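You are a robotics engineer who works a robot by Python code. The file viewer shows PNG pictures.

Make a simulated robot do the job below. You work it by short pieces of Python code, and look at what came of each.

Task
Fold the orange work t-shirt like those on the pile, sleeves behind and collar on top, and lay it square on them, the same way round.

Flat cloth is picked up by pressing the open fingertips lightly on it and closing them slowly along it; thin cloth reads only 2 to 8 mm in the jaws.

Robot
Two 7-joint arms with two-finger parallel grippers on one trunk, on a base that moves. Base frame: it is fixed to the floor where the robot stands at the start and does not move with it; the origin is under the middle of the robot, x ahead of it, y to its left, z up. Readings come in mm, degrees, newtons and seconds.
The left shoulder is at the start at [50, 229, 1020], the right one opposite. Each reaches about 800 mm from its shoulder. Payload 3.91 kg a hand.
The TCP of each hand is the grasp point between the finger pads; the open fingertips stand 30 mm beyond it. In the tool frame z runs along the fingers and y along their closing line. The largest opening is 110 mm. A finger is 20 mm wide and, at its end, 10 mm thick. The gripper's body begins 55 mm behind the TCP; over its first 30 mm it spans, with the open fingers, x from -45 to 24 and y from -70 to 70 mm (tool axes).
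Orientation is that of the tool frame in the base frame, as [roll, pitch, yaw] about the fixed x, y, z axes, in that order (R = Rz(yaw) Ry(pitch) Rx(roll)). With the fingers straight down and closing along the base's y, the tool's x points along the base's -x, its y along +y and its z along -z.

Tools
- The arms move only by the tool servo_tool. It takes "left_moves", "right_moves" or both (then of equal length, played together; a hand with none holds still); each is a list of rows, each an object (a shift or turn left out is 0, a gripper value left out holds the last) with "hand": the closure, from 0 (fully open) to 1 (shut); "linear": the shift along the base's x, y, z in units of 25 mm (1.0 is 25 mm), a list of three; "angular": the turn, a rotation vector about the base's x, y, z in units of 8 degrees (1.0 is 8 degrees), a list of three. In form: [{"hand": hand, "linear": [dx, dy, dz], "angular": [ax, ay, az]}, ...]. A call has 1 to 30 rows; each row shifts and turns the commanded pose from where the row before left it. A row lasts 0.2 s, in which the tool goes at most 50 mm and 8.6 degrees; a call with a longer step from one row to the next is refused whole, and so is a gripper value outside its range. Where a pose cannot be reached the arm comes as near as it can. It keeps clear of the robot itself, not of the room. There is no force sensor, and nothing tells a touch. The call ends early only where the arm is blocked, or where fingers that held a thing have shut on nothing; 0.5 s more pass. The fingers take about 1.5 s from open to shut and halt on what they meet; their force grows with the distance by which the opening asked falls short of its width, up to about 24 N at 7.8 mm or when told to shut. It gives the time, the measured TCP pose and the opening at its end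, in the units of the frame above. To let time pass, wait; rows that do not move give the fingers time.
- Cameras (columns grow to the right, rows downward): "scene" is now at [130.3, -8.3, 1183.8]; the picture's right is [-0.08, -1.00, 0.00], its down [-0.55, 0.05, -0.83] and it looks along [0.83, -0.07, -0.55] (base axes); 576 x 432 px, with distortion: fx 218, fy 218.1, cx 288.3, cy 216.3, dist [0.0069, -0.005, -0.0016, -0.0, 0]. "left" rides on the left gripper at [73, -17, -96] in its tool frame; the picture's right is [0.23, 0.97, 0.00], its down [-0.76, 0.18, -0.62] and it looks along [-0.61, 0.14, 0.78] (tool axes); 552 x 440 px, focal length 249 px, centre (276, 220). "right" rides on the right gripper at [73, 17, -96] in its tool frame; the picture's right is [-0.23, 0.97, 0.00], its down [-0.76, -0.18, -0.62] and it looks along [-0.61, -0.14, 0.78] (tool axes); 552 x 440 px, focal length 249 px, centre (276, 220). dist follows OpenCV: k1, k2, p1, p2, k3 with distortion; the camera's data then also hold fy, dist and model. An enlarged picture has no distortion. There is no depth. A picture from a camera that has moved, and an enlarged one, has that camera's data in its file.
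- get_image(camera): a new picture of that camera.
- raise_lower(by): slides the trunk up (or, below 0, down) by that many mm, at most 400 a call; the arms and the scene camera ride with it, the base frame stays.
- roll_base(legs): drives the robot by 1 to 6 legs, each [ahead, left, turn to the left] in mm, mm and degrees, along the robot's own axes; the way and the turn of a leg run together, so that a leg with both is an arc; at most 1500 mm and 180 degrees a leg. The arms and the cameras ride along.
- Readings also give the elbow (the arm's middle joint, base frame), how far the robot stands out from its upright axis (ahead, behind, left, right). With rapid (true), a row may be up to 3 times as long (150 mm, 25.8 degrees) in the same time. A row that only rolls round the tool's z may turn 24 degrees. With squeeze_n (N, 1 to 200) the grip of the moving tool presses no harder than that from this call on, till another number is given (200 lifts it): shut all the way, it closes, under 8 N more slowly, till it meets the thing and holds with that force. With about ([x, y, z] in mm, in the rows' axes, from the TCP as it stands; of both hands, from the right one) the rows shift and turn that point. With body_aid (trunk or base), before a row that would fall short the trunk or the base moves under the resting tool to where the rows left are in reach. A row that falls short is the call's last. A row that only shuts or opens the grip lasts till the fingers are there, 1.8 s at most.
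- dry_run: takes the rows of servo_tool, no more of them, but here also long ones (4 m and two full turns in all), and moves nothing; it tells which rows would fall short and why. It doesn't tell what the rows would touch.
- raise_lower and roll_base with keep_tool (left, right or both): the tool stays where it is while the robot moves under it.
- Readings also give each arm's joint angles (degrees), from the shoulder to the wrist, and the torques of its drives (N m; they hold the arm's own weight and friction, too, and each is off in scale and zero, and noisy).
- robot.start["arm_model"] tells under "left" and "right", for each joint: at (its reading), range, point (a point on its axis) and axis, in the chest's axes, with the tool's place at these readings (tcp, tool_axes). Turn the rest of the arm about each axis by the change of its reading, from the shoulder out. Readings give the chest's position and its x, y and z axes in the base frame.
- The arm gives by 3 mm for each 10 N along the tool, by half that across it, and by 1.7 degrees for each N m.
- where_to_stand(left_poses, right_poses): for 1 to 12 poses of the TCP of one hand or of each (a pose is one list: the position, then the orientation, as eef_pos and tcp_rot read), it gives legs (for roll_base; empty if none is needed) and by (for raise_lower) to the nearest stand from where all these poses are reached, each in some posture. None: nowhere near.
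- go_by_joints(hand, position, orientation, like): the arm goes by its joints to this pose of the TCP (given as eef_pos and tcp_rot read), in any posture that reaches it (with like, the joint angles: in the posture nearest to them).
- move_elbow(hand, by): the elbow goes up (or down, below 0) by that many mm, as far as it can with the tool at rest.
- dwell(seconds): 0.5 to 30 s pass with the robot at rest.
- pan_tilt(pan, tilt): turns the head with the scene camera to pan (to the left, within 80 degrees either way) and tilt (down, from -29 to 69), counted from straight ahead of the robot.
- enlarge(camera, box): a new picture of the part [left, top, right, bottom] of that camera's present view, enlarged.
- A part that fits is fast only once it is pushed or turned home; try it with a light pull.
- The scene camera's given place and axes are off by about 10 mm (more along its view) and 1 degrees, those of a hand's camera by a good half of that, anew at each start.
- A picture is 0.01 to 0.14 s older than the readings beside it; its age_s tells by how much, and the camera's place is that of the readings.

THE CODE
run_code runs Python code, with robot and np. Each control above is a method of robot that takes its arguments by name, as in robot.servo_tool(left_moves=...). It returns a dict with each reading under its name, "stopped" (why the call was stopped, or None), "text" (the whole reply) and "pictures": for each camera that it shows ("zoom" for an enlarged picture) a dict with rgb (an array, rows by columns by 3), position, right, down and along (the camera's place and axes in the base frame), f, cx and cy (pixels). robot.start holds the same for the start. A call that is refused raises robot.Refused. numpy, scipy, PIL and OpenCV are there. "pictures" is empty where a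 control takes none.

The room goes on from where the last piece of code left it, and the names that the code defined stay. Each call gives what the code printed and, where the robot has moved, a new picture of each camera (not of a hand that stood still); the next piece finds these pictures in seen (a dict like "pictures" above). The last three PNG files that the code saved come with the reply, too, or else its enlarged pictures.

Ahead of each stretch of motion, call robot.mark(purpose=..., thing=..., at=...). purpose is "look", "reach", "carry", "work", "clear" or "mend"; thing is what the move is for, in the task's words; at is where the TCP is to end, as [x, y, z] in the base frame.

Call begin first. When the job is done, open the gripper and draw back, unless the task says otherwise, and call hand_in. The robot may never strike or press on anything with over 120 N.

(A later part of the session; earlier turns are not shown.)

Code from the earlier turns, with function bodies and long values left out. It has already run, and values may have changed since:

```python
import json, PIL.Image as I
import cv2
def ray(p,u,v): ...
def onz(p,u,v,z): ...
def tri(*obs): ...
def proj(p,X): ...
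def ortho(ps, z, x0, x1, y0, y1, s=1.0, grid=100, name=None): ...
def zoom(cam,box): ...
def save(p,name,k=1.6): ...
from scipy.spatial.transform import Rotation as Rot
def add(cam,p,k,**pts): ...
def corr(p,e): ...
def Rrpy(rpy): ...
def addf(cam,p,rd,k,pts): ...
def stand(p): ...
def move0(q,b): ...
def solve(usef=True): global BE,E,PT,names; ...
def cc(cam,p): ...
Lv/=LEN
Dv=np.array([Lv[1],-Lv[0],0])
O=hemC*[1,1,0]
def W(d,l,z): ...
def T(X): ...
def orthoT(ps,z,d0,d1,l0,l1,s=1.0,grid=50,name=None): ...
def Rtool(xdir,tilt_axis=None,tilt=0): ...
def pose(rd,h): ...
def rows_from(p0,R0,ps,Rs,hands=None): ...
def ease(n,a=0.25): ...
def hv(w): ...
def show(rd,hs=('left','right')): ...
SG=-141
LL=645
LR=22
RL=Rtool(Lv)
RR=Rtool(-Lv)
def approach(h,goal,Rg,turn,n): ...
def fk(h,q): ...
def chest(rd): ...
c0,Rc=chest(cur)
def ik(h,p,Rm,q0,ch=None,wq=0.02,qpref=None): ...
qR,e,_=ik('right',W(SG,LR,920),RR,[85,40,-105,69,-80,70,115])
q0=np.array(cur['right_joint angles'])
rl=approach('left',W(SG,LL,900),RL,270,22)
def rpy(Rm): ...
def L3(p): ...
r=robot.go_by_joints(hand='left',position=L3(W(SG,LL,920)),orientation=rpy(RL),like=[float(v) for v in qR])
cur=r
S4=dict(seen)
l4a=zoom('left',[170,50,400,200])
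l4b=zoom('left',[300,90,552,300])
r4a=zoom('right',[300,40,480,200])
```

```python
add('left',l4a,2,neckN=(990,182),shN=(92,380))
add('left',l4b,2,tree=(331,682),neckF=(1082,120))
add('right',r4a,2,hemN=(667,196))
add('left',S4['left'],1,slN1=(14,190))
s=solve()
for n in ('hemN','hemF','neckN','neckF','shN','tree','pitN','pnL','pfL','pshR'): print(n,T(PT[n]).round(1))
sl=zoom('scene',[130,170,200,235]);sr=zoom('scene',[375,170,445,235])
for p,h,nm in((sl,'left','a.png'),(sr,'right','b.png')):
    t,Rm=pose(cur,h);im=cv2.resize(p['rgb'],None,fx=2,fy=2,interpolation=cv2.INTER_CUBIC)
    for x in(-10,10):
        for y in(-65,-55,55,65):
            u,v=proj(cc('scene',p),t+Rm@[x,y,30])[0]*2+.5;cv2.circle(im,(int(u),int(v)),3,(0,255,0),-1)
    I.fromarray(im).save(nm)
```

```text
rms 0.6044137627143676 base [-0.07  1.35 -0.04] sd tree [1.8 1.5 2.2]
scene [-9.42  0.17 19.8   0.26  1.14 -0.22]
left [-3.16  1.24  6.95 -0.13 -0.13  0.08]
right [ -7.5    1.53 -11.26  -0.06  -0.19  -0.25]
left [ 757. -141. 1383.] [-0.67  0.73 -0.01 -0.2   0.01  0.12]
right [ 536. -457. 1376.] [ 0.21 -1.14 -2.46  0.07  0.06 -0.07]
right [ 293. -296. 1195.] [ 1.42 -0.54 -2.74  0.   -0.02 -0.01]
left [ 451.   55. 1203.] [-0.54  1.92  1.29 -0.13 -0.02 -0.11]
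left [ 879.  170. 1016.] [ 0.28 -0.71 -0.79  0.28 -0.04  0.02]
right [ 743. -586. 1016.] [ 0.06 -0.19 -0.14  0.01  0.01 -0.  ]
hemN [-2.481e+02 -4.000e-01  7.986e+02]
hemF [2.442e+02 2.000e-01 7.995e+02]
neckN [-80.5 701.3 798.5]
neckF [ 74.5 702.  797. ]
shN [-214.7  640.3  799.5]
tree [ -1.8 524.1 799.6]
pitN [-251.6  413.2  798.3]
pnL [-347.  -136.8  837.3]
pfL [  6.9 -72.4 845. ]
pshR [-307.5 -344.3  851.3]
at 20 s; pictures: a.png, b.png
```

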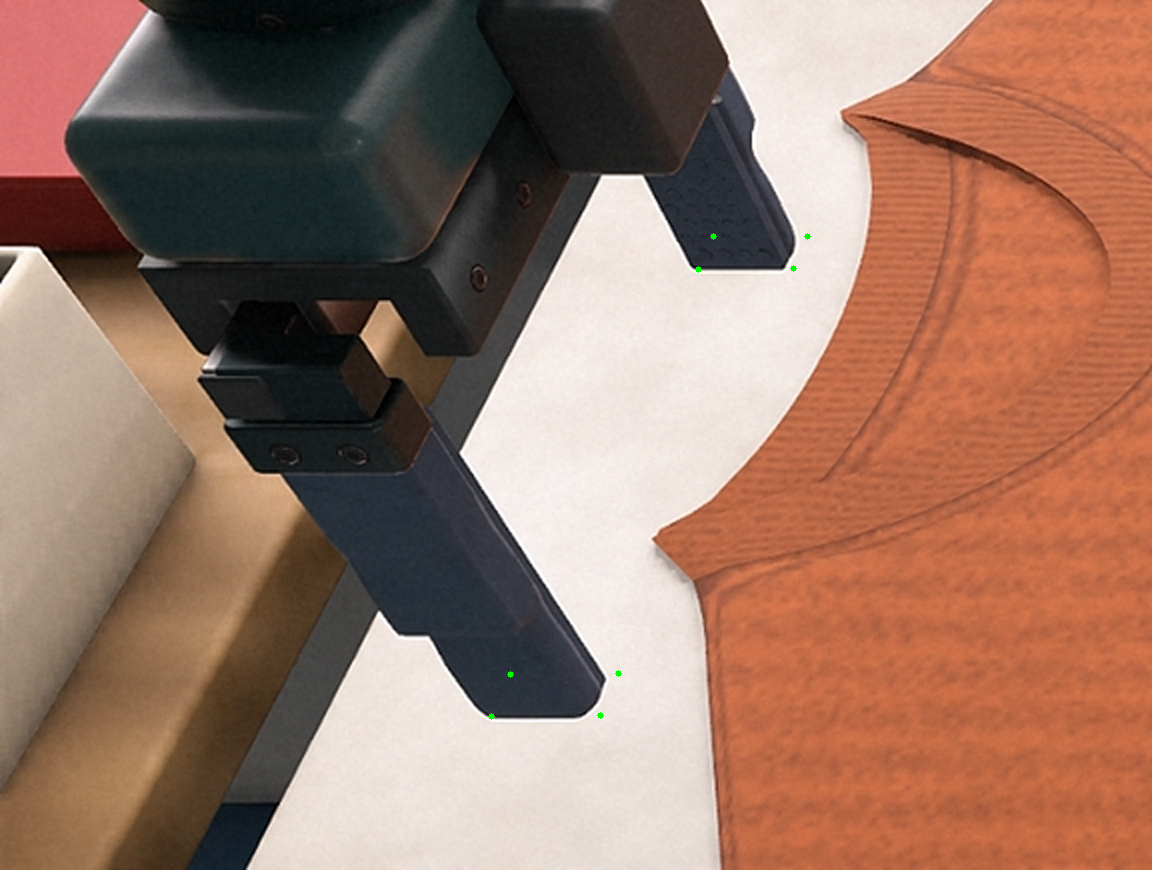

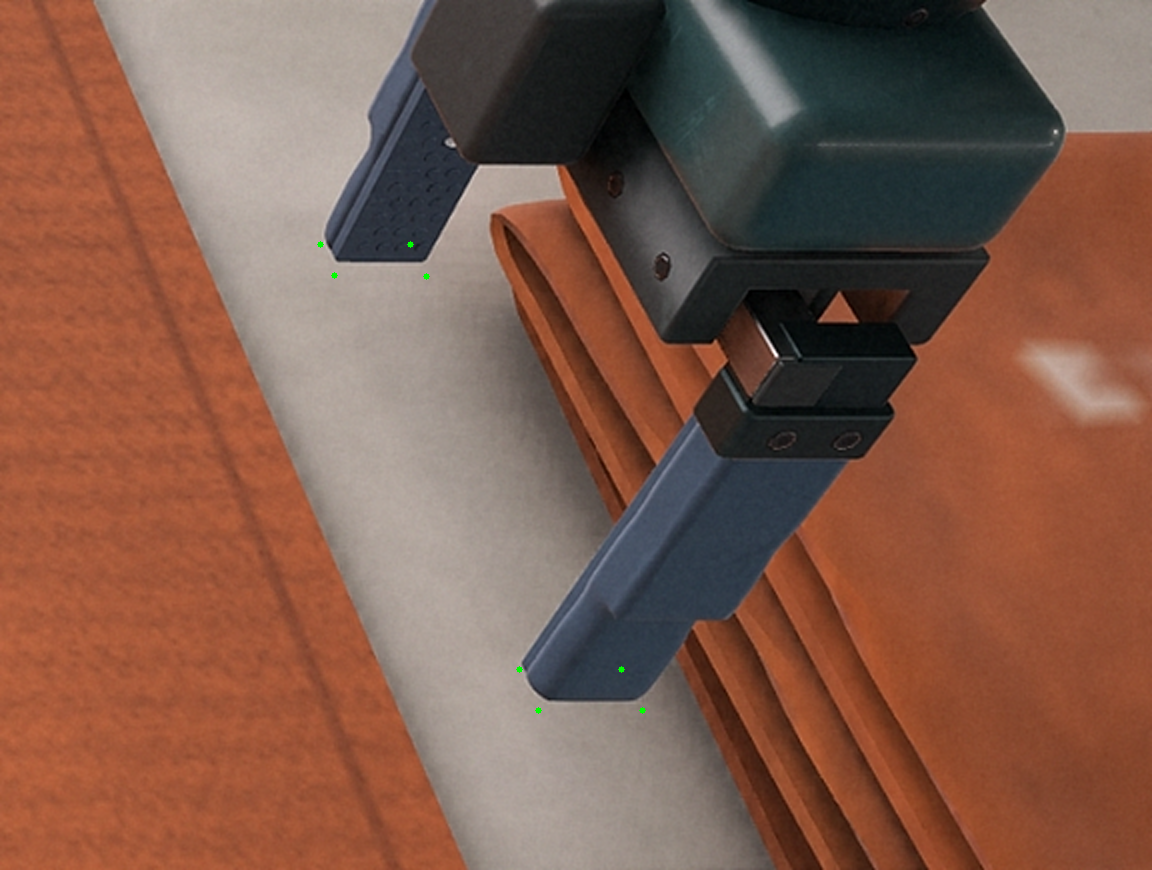

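```python
CMD={h:pose(cur,h) for h in('left','right')}
def play(paths,hands=None,**kw):
    """paths: {hand:(ps,Rs)}; hands: {hand:list}"""
    global cur
    args={}
    for h,(ps,Rs) in paths.items():
        args[h+'_moves']=rows_from(*CMD[h],ps,Rs,(hands or {}).get(h))
    if kw.pop('dry',False): return robot.dry_run(**args)['text']
    r=robot.servo_tool(**args,**kw);cur=r
    for h,(ps,Rs) in paths.items(): CMD[h]=(np.array(ps[-1]),Rs[-1])
    if r['stopped']: print('STOPPED',r['stopped'],r['text'][:600])
    return r
def seg(h,p1,R1,n,a=0.25,p0=None,R0=None):
    if p0 is None: p0,R0=CMD[h]
    s=ease(n,a) if a else (np.arange(n)+1)/n;rv=Rot.from_matrix(R1@R0.T).as_rotvec()
    return [p0+(p1-p0)*t for t in s],[Rot.from_rotvec(rv*t).as_matrix()@R0 for t in s]
def jac(h,q,rd):
    c0,Rc=chest(rd);p0,_,_=fk(h,q);J=np.zeros((3,7))
    for i in range(7):
        dq=np.array(q,float);dq[i]+=0.1;J[:,i]=Rc@(fk(h,dq)[0]-p0)/np.radians(0.1)/1000
    return J
def force(h,rd,ref):
    J=jac(h,rd[h+'_joint angles'],rd);dt=np.array(rd[h+'_joint torques'])-np.array(ref[h+'_joint torques'])
    w=np.array([1,1,2,2,4,4,4.]);F=-np.linalg.lstsq((J*w).T,dt*w,rcond=None)[0]
    return np.array([F@Dv,F@Lv,F[2]])
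SG=-143;LL=644
robot.mark(purpose='reach',thing='orange t-shirt, near fold line at shoulder and hem',at=L3(W(SG,LR,826)))
n=6
r=play({'left':seg('left',W(SG,LL,835),RL,n),'right':seg('right',W(SG,LR,835),RR,n)},{h:[hv(110-54*min(1,(i+1)/4)) for i in range(n)] for h in CMD})
show(r);ref=r
for z in (832,829):
    r=play({'left':seg('left',W(SG,LL,z),RL,1),'right':seg('right',W(SG,LR,z),RR,1)})
    print(z,[(T(r[h+'_eef_pos']).round(1),force(h,r,ref).round(1)) for h in CMD])
show(r)
```

```text
left T [-143.2  644.6  834.1] rot [-179.8, -0.3, 79.6] w 55.7 q [80.2, 43.1, -107.5, 72.1, -89.7, 65.2, 120.2] tau [13.96, 1.41, 5.51, 0.62, -0.13, -0.07, 0.09] elb [-387.  763. 1151.]
right T [-142.9   22.7  835.3] rot [179.9, 0.1, -100.1] w 55.9 q [79.7, 43.2, -106.4, 71.0, -89.5, 65.5, 118.4] tau [14.46, 1.31, 5.57, -0.13, 0.04, 0.03, -0.03] elb [-393.  -91. 1150.]
t 21.5 stopped None chest [-674.5  337.9 1197.6] [590.0, 300.0, 500.0, 490.0]
832 [(array([-143.5,  644.7,  831.6]), array([-0.5, -0.1,  1.3])), (array([-143. ,   22.5,  832.1]), array([-1.1, -0.3,  1.7]))]
829 [(array([-143. ,  644.2,  830.4]), array([-1.1, -0.3,  4.7])), (array([-143.2,   22.6,  829.1]), array([-1.1, -0. ,  1.8]))]
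left T [-143.   644.2  830.4] rot [-180.0, -0.3, 79.7] w 55.7 q [79.8, 42.8, -107.5, 71.6, -89.8, 64.7, 120.1] tau [11.69, 0.93, 4.61, -0.25, -0.04, -0.17, -0.02] elb [-387.  762. 1149.]
right T [-143.2   22.6  829.1] rot [180.0, 0.1, -100.1] w 55.9 q [79.0, 42.7, -106.4, 70.2, -89.6, 64.8, 118.1] tau [13.81, 0.5, 5.43, -0.5, -0.05, -0.08, -0.05] elb [-392.  -88. 1146.]
t 22.5 stopped None chest [-675.   337.7 1197.7] [590.0, 300.0, 490.0, 490.0]
at 23 s; pictures: scene, right, left
```

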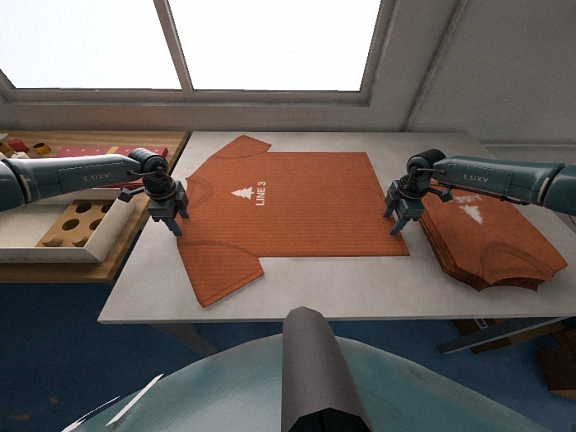

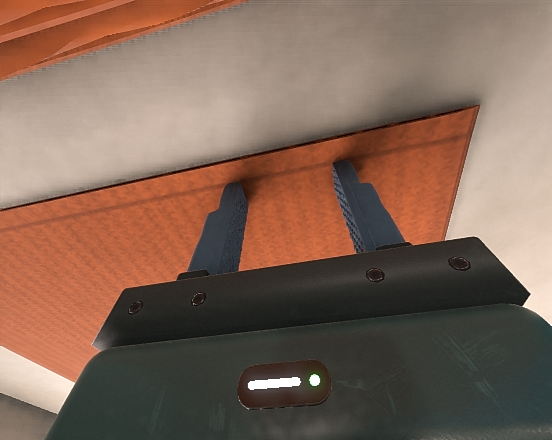

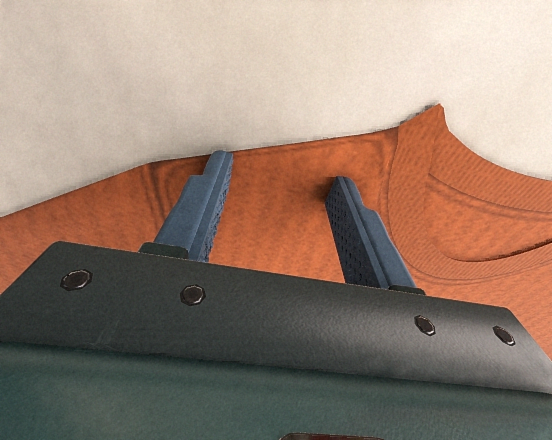

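```python
r=play({'left':seg('left',W(SG,LL,827.5),RL,1),'right':seg('right',W(SG,LR,826),RR,1)})
print([(T(r[h+'_eef_pos']).round(1),force(h,r,ref).round(1)) for h in CMD])
if force('right',r,ref)[2]<5:
    r=play({'right':seg('right',W(SG,LR,823.5),RR,1)})
    print([(T(r[h+'_eef_pos']).round(1),force(h,r,ref).round(1)) for h in CMD])
show(r)
save(zoom('right',[190,120,400,270]),'a.png',1.6);save(zoom('left',[170,110,410,270]),'b.png',1.6)
```

```text
[(array([-142.7,  644.2,  830.3]), array([-1. ,  0.3,  5.6])), (array([-143. ,   22.5,  827.4]), array([ 0. , -0.4,  3. ]))]
[(array([-142.7,  644.2,  830.3]), array([-0.8,  0.3,  5.1])), (array([-142.8,   22.6,  827. ]), array([-1.4, -0.7,  7.5]))]
left T [-142.7  644.2  830.3] rot [-180.0, -0.3, 79.7] w 55.7 q [79.7, 42.7, -107.4, 71.4, -89.8, 64.7, 120.0] tau [11.36, 0.52, 4.58, 0.15, -0.02, -0.15, 0.04] elb [-386.  762. 1149.]
right T [-142.8   22.6  827. ] rot [180.0, 0.1, -100.1] w 55.9 q [78.7, 42.5, -106.4, 69.7, -89.6, 64.6, 117.9] tau [11.03, -0.02, 4.18, -0.45, 0.1, -0.18, -0.08] elb [-391.  -88. 1145.]
t 23.6 stopped None chest [-675.4  338.  1197.7] [590.0, 300.0, 490.0, 490.0]
at 24 s; pictures: scene, a.png, b.png
```

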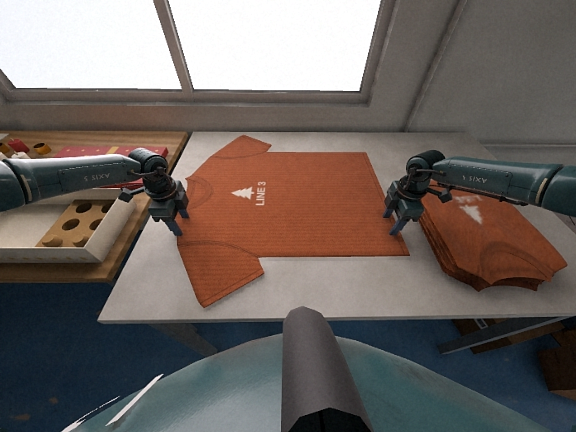

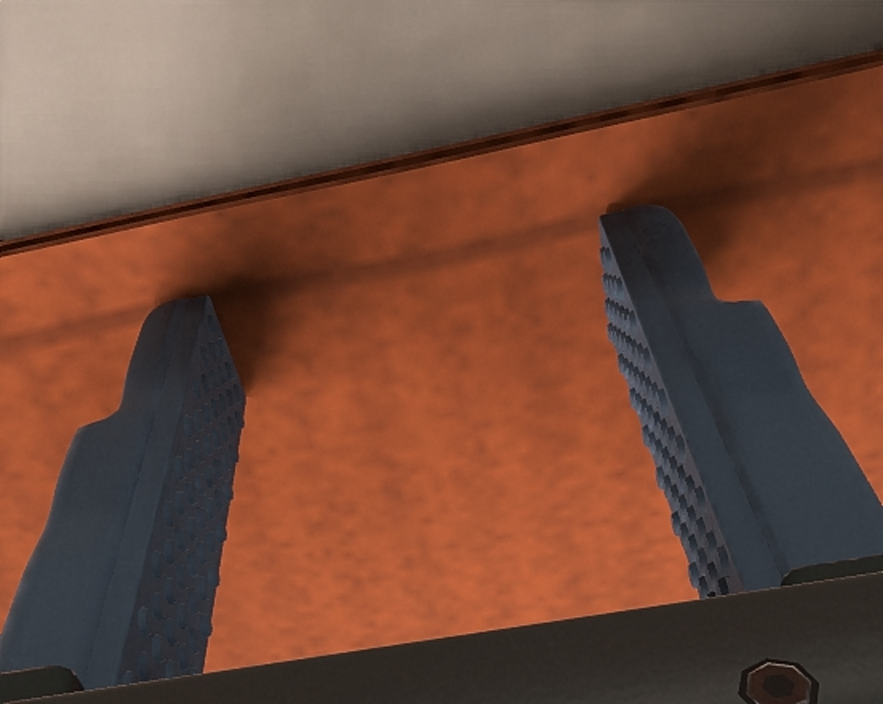

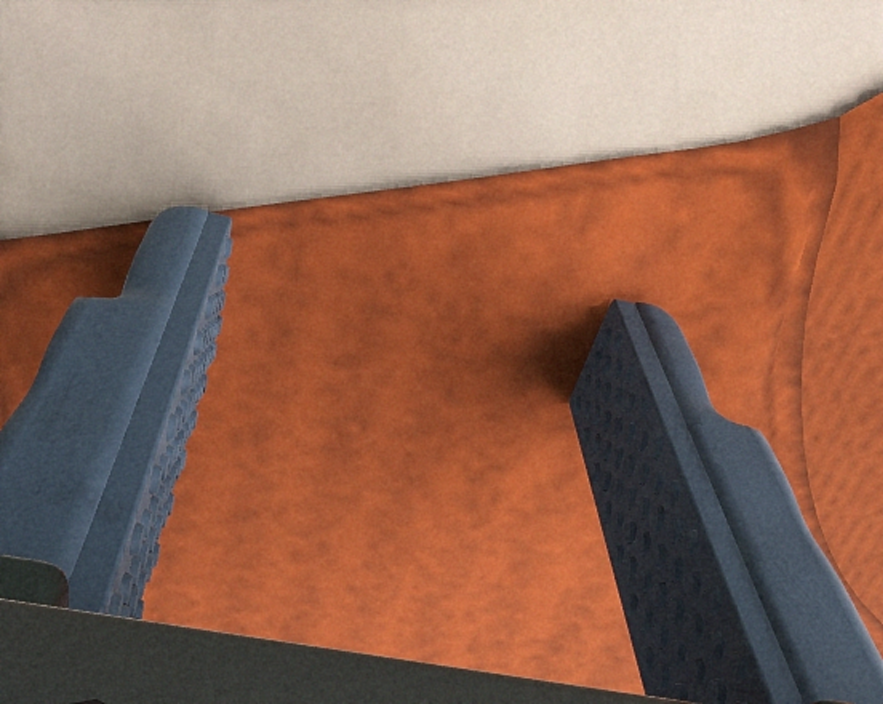

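```python
def grip(ws,hs=('left','right'),**kw):
    n=len(ws)
    return play({h:([CMD[h][0]]*n,[CMD[h][1]]*n) for h in hs},{h:[hv(w) for w in ws] for h in hs},**kw)
robot.mark(purpose='work',thing='orange t-shirt: pinch the near fold line',at=L3(W(SG,LR,826)))
r=grip([51,46,41,36,31,26])
show(r);print([(force(h,r,ref).round(1)) for h in CMD])
save(zoom('right',[190,90,400,260]),'a.png',1.6);save(zoom('left',[170,90,410,270]),'b.png',1.6)
```

```text
left T [-142.1  643.8  830.5] rot [-179.9, 0.0, 79.8] w 25.2 q [79.6, 42.7, -107.2, 71.1, -89.6, 64.7, 119.8] tau [11.36, 1.71, 4.06, 0.53, -0.06, 0.23, 0.02] elb [-386.  761. 1148.]
right T [-142.7   23.   827.1] rot [-179.7, 0.0, -100.2] w 24.7 q [78.7, 42.6, -106.4, 70.1, -90.0, 64.4, 118.5] tau [11.43, 1.07, 3.59, 0.18, 0.0, 0.05, 0.01] elb [-391.  -88. 1145.]
t 25.9 stopped None chest [-675.3  337.8 1197.6] [590.0, 300.0, 490.0, 490.0]
[array([ 1.3, -0.6,  4. ]), array([ 0.2, -0.1,  6.8])]
at 26 s; pictures: scene, right, left, a.png, b.png
```

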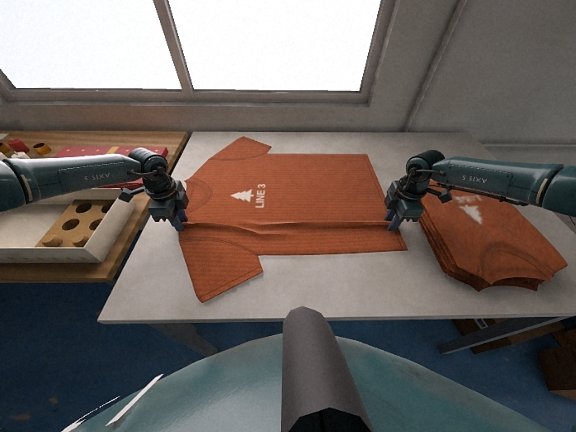

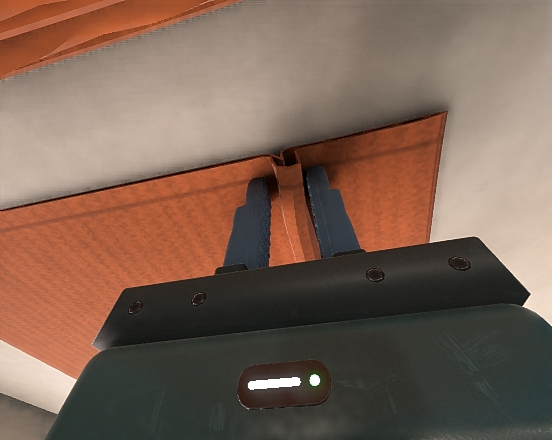

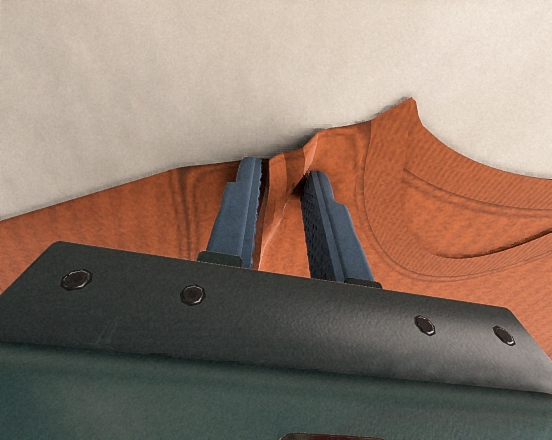

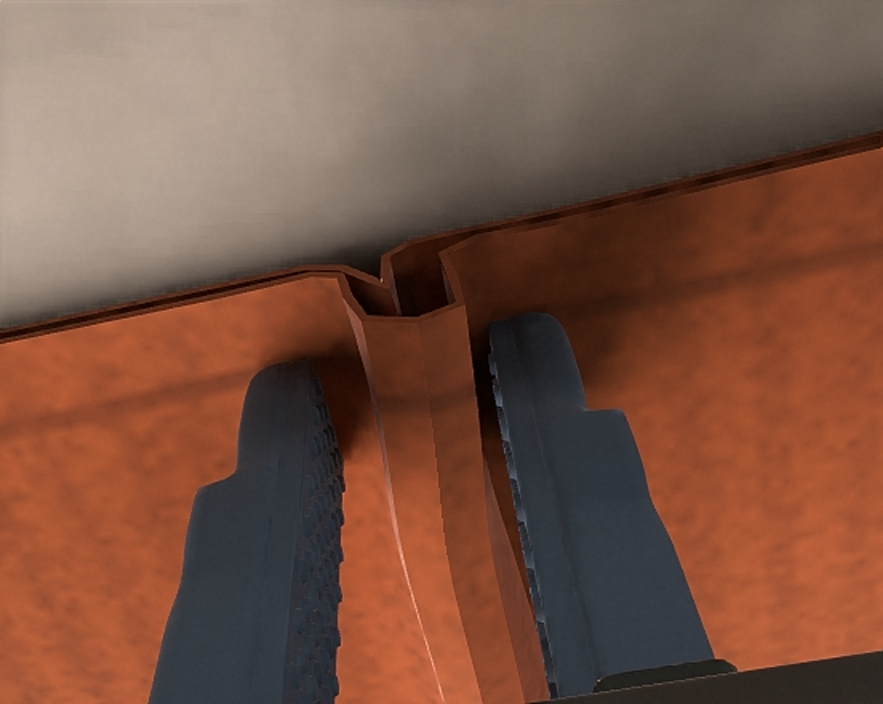

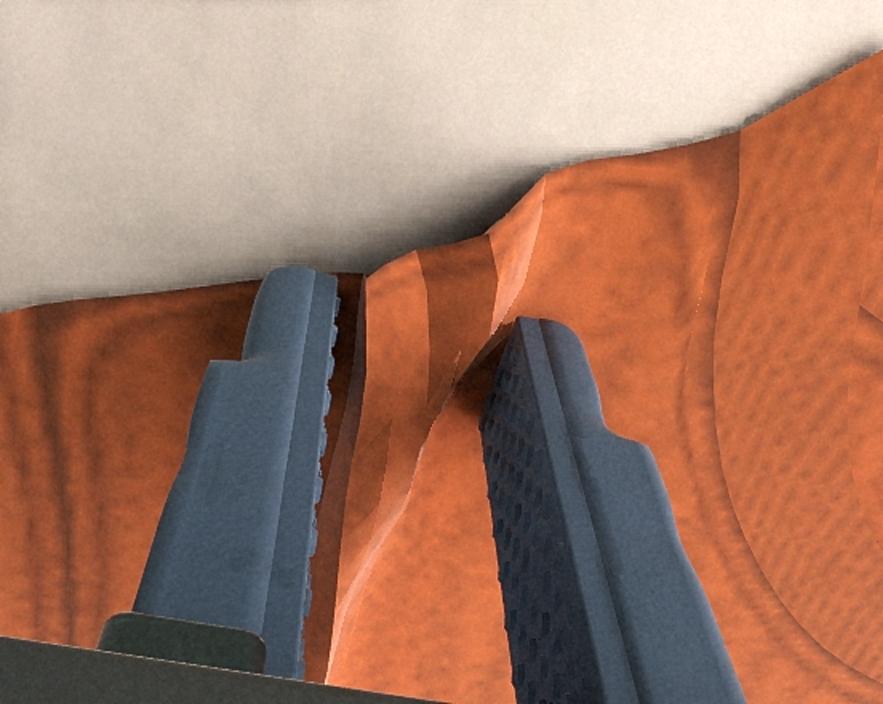

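```python
r=grip([20,15,0])
show(r)
save(zoom('right',[190,90,400,260]),'a.png',1.3)
robot.mark(purpose='work',thing='orange t-shirt: lift by the fold line',at=L3(W(SG-20,LR,950)))
def RT(h,tilt): # fingers lean away from the robot by tilt degrees
    return Rtool(Lv if h=='left' else -Lv,-Lv,tilt)
print(RT('left',30)[:,2]@Dv)
r=play({'left':seg('left',W(SG-15,LL+1,952),RT('left',6),7),'right':seg('right',W(SG-15,LR-1,949),RT('right',6),7)})
show(r);print([(force(h,r,ref).round(1)) for h in CMD])
```

```text
left T [-142.6  643.8  830.7] rot [179.7, 0.0, 79.8] w 7.2 q [79.7, 42.9, -107.3, 71.7, -90.0, 64.3, 120.2] tau [10.87, 1.5, 4.01, 0.04, -0.11, 0.25, 0.01] elb [-387.  763. 1149.]
right T [-142.4   23.1  826.9] rot [-179.7, 0.2, -100.1] w 7.4 q [78.6, 42.6, -106.3, 69.9, -89.8, 64.4, 118.0] tau [10.92, 1.0, 3.54, -0.59, -0.19, -0.13, -0.04] elb [-391.  -88. 1145.]
t 31.6 stopped None chest [-675.5  338.1 1197.6] [590.0, 300.0, 490.0, 490.0]
0.5
left T [-157.6  645.2  952. ] rot [174.3, 0.0, 79.7] w 6.5 q [92.2, 53.9, -104.3, 90.6, -92.4, 73.0, 127.6] tau [12.89, -0.17, 6.69, -0.23, -0.11, 0.12, -0.03] elb [-423.  804. 1205.]
right T [-158.3   21.3  948.7] rot [-174.1, 0.0, -100.2] w 3.6 q [92.0, 53.9, -104.5, 89.7, -92.3, 72.3, 126.2] tau [13.1, -0.51, 6.86, -0.82, -0.13, 0.13, -0.01] elb [-429. -131. 1204.]
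t 33.5 stopped None chest [-674.2  337.9 1202.7] [570.0, 300.0, 540.0, 540.0]
[array([-0.4, -0.1, -1.4]), array([-1.1, -0.1, -0.9])]
at 34 s; pictures: scene, right, left, a.png
```

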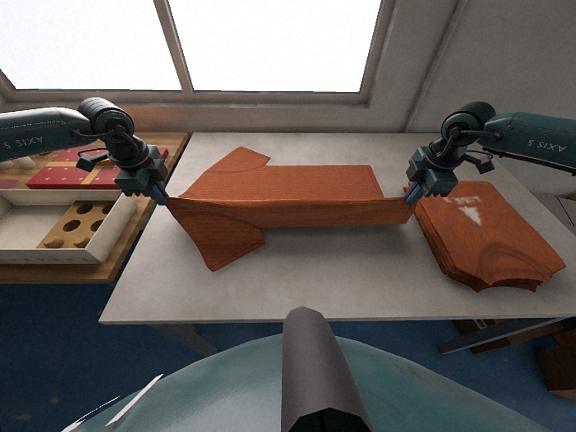

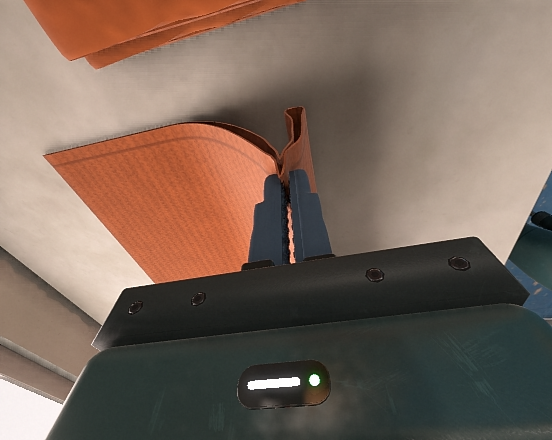

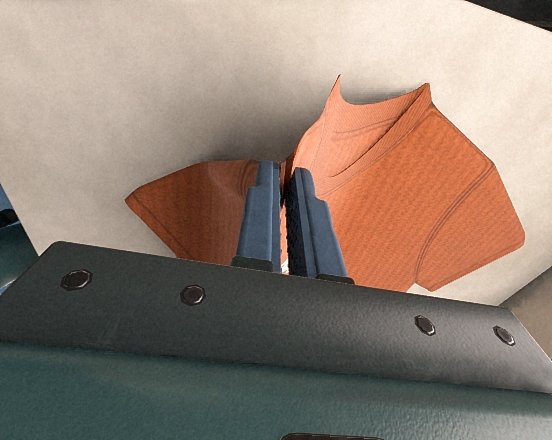

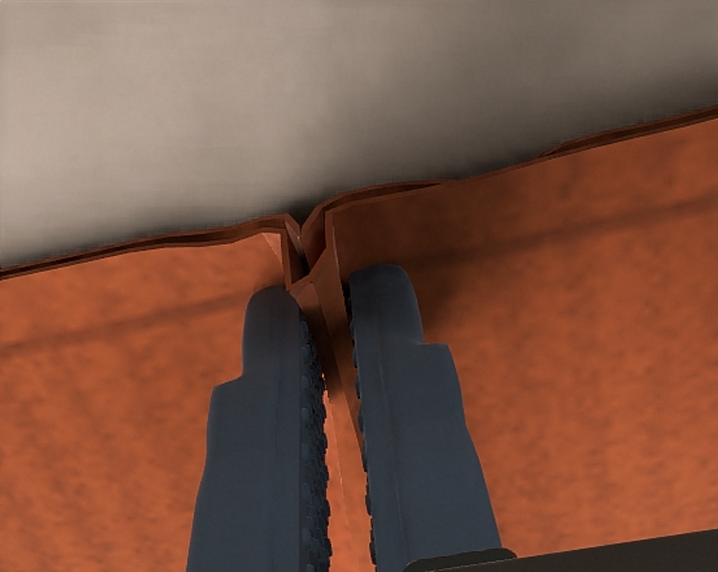

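```python
g1=zoom('right',[230,95,345,215]);save(g1,'a.png',2)
save(zoom('left',[225,125,340,225]),'b.png',2)
g3=zoom('scene',[350,160,450,240]);save(g3,'c.png',2)
t,Rm=pose(cur,'right')
print([ (z,(proj(cc('right',g1),t+Rm@[x,0,z])[0]*2).round()) for x in (10,22) for z in (0,10,20,30)])
```

```text
[(0, array([535., 742.])), (10, array([531., 667.])), (20, array([528., 600.])), (30, array([526., 540.])), (0, array([497., 591.])), (10, array([496., 521.])), (20, array([495., 459.])), (30, array([494., 403.]))]
at 34 s; pictures: a.png, b.png, c.png
```

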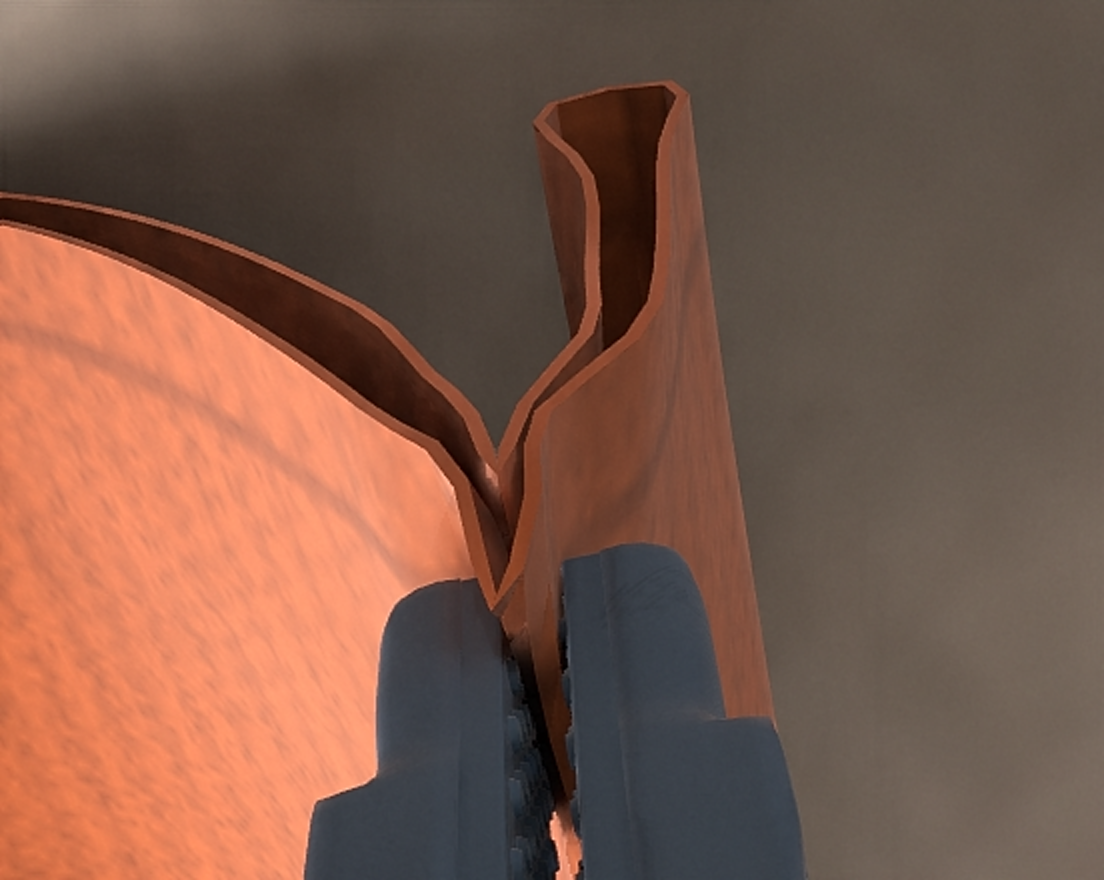

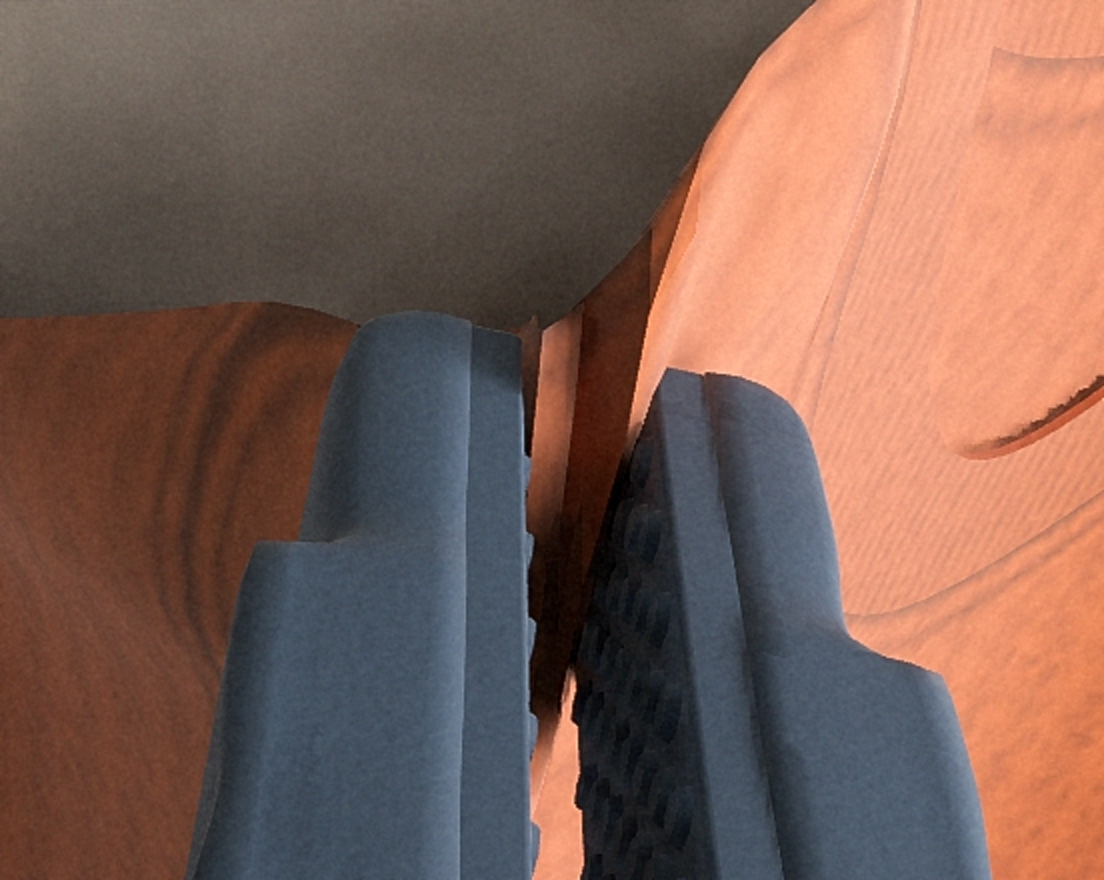

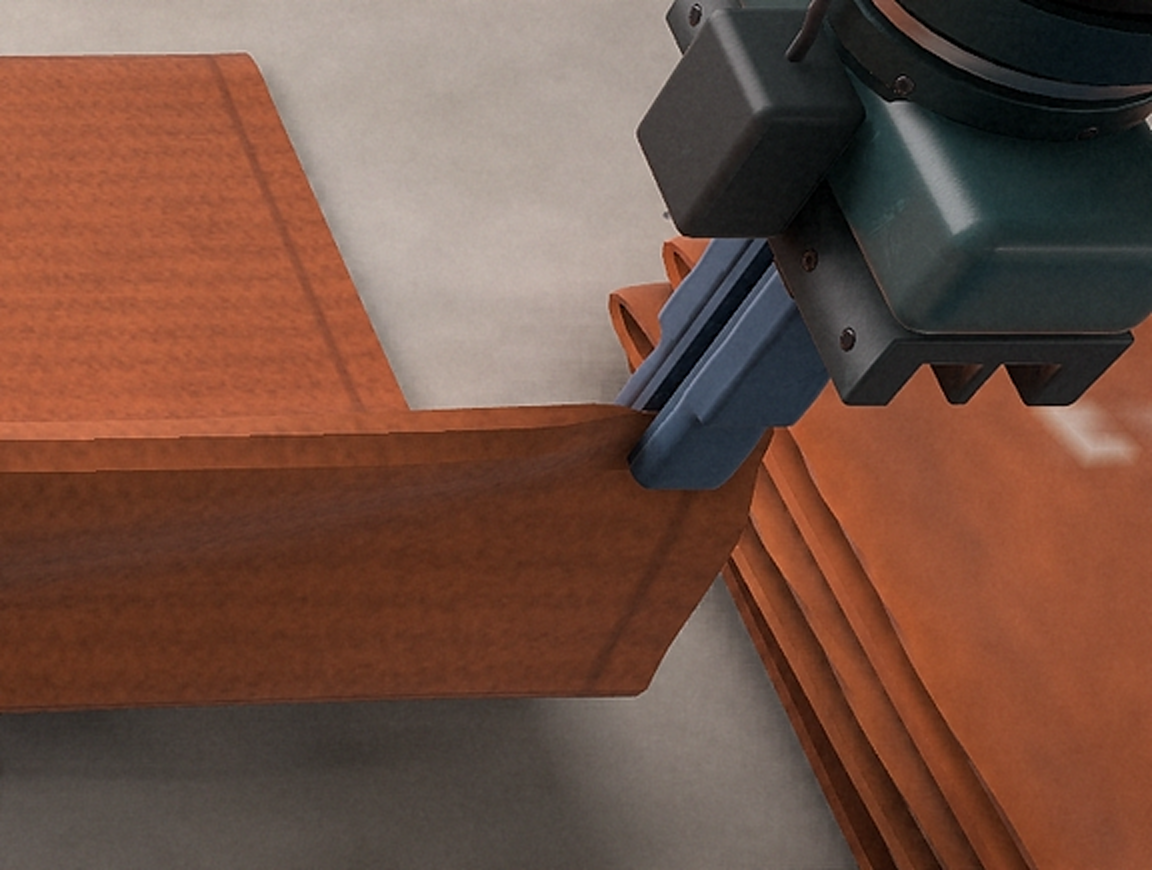

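```python
ZO={'left':3.0,'right':0.0};LH={'left':LL+1,'right':LR-1}
def tcpF(h,d,z,tilt,l=None):
    Rm=RT(h,tilt);return W(d,LH[h] if l is None else l,z+ZO[h])-30*Rm[:,2],Rm
def goF(d,z,tilt,n,a=0.2,dry=False,dd=(0,0),dz=(0,0),**kw):
    return play({h:seg(h,*tcpF(h,d+dd[i],z+dz[i],tilt),n,a) for i,h in enumerate(('left','right'))},dry=dry,**kw)
print(goF(-305,1325,28,20,dry=True))
robot.mark(purpose='work',thing='orange t-shirt: lift by the fold line until it hangs',at=L3(tcpF('right',-305,1325,28)[0]))
r=goF(-225,1110,16,9)
show(r)
save(zoom('right',[220,75,355,215]),'a.png',1.6)
```

```text
every row is in reach
left T [-233.5  645.  1141.1] rot [164.1, -0.3, 79.9] w 6.5 q [114.5, 67.7, -94.9, 113.5, -86.1, 91.7, 135.9] tau [8.56, -3.19, 6.25, -1.53, -0.31, -0.04, -0.03] elb [-498.  846. 1254.]
right T [-233.2   21.3 1139.1] rot [-164.1, -0.1, -100.1] w 3.6 q [114.8, 68.2, -96.0, 112.5, -86.1, 90.9, 133.8] tau [9.1, -3.59, 6.45, -1.84, -0.37, -0.05, -0.05] elb [-505. -173. 1253.]
t 36.2 stopped None chest [-674.4  338.3 1199.2] [480.0, 300.0, 570.0, 570.0]
at 37 s; pictures: scene, right, left, a.png
```

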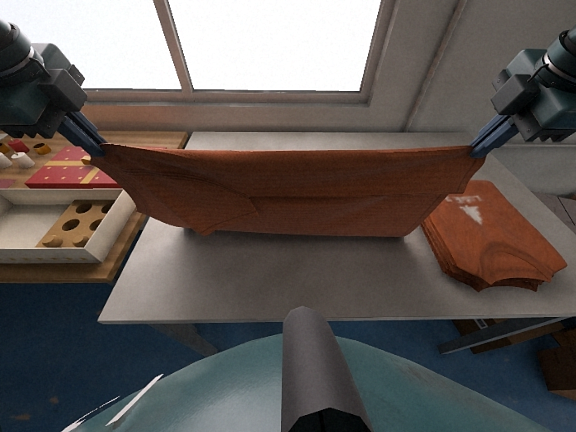

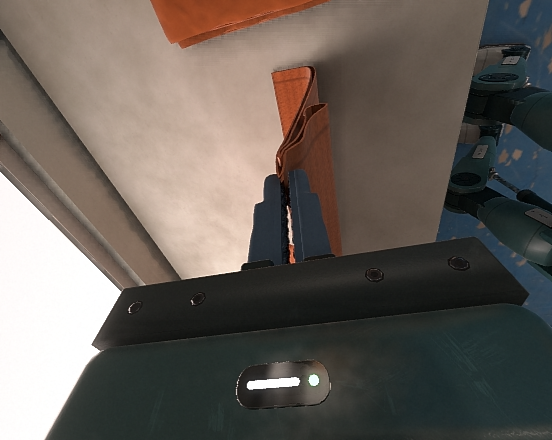

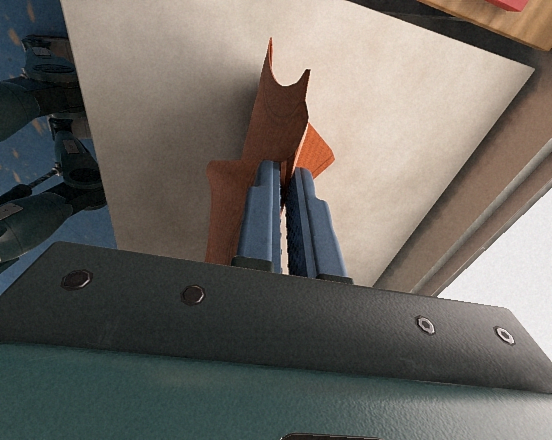

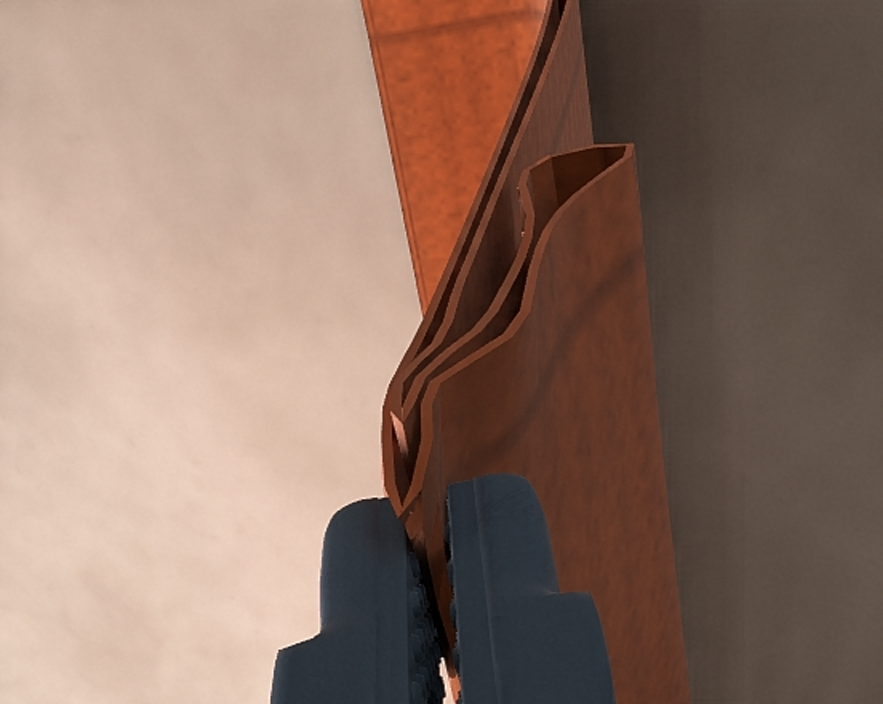

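```python
S5=dict(seen);R5=cur
bz=[zoom('right',[420,20,552,300]),zoom('left',[0,10,140,290])]
r=goF(-305,1322,28,10)
show(r)
r=robot.dwell(seconds=0.8);cur=r
save(zoom('right',[210,20,400,210]),'a.png',1.6);save(zoom('left',[170,10,380,210]),'b.png',1.6)
```

```text
left T [-319.4  644.8 1351.1] rot [152.5, -0.2, 79.7] w 6.5 q [141.5, 64.0, -84.3, 107.4, -70.9, 112.5, 137.8] tau [6.13, -5.65, 3.92, -3.09, -0.53, -0.19, -0.02] elb [-527.  836. 1321.]
right T [-319.6   21.2 1348.6] rot [-151.9, -0.1, -100.0] w 3.6 q [141.1, 65.2, -84.5, 107.5, -71.8, 111.7, 135.8] tau [6.61, -5.69, 4.17, -3.22, -0.46, -0.33, -0.07] elb [-535. -165. 1316.]
t 39.6 stopped None chest [-674.1  337.9 1200. ] [380.0, 300.0, 560.0, 570.0]
at 41 s; pictures: scene, right, left, a.png, b.png
```

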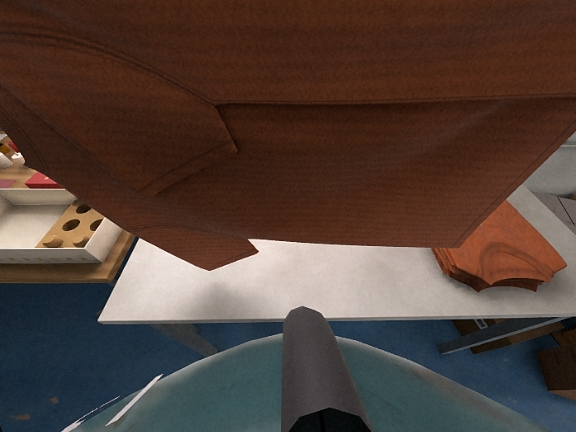

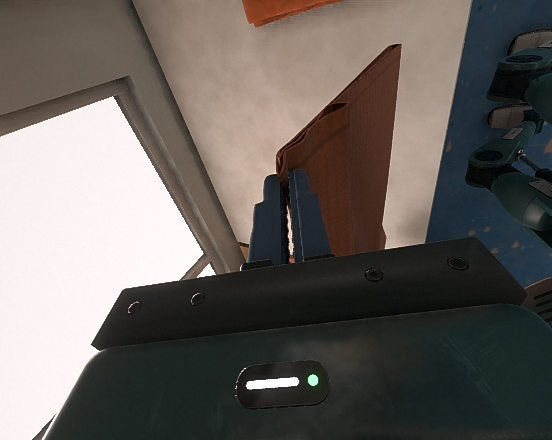

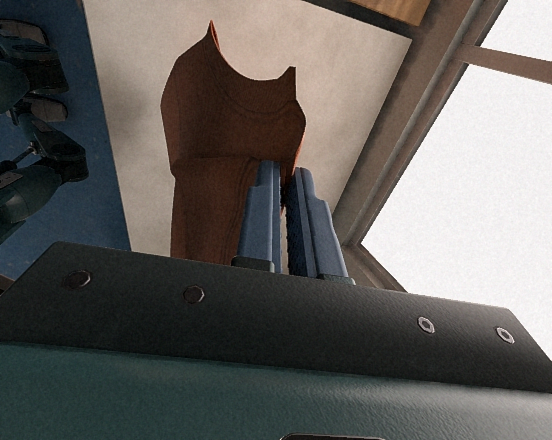

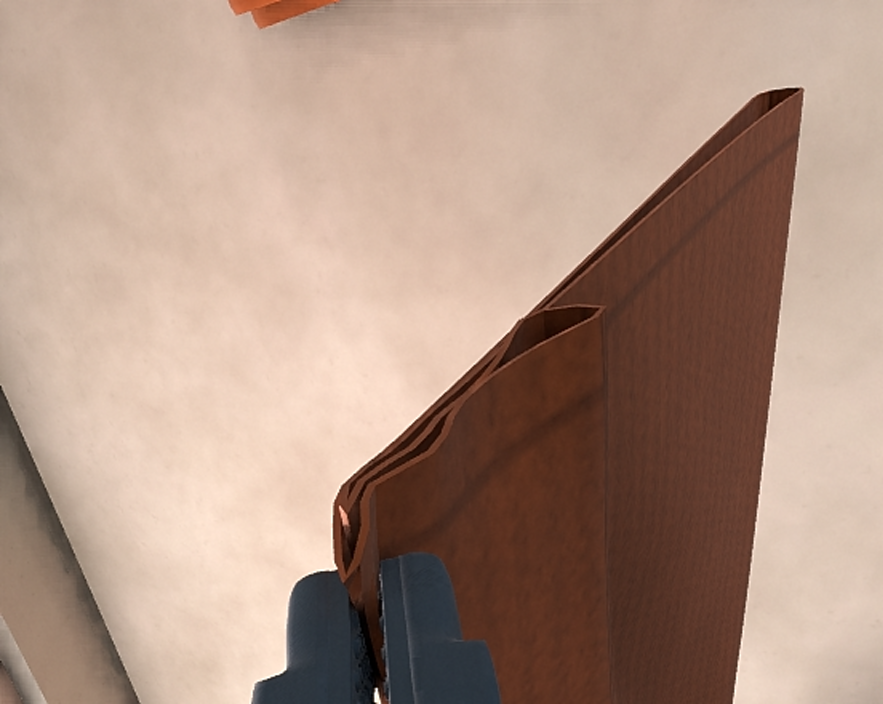

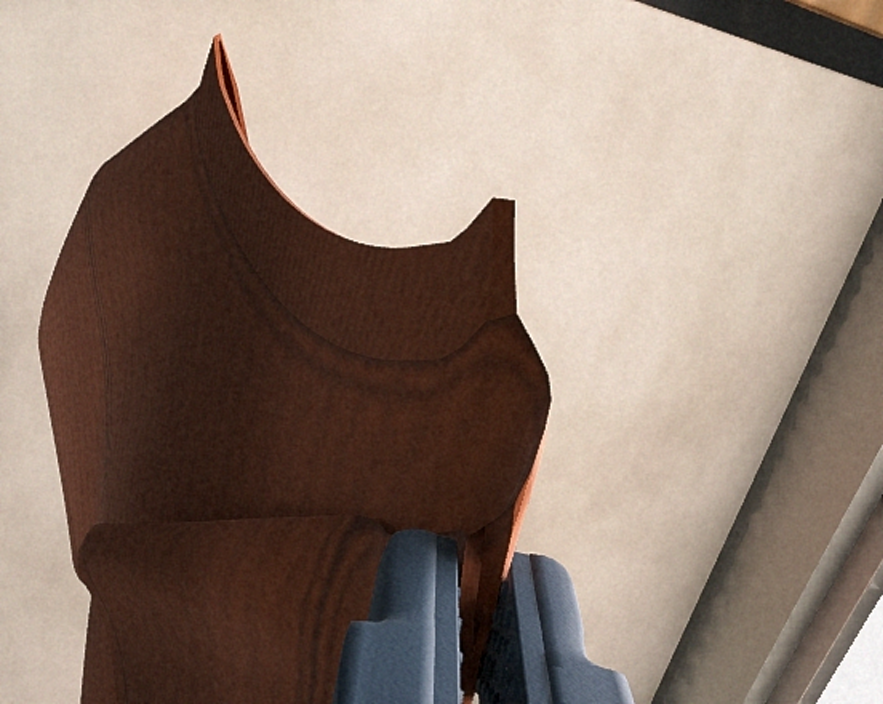

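```python
S6=dict(seen)
def ond(p,u,v,d):
    o,r_=ray(p,u,v);return T(o+r_*(d-(o-O)@Dv)/(r_@Dv)).round(1)
def triT(*obs):
    X,e=tri(*obs);return T(X).round(1),e
sc=cc('scene',S6['scene']);rc=cc('right',S6['right'])
print('hem far corner',triT((sc,459,248),(rc,400,44)))
print('hem near corner plane',ond(sc,575,97,-310))
for n,(u,v) in dict(tip=(209,270),sl2=(258,251),pit=(248,239),nearpit=(218,105),nearsl2=(238,151),neartip=(140,197),hem=(459,248)).items():
    print(n,ond(sc,u,v,-305),ond(sc,u,v,-315))
print('sleeve tip',triT((sc,209,270),(rc,386,238)))
save(zoom('scene',[110,170,290,300]),'a.png',1.6)
save(zoom('right',[440,0,552,260]),'b.png',2);save(zoom('left',[0,0,130,260]),'c.png',2)
```

```text
hem far corner (array([-321.2,    6.8,  964.5]), [3.5, 3.5])
hem near corner plane [-310.    42.4 1234.1]
tip [-305.   523.4  839.1] [-315.   516.   859.1]
sl2 [-305.   399.5  924.5] [-315.   397.3  941. ]
pit [-305.   414.9  969. ] [-315.   412.1  983.6]
nearpit [-305.   415.6 1219.5] [-315.   412.8 1223.7]
nearsl2 [-305.   403.4 1164. ] [-315.   401.  1170.6]
neartip [-305.   564.7 1082.4] [-315.   555.6 1092.4]
hem [-305.   -24.5  932.5] [-315.    -9.1  948.7]
sleeve tip (array([-301.4,  525.8,  836.4]), [2.3, 2.3])
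at 41 s; pictures: a.png, b.png, c.png
```

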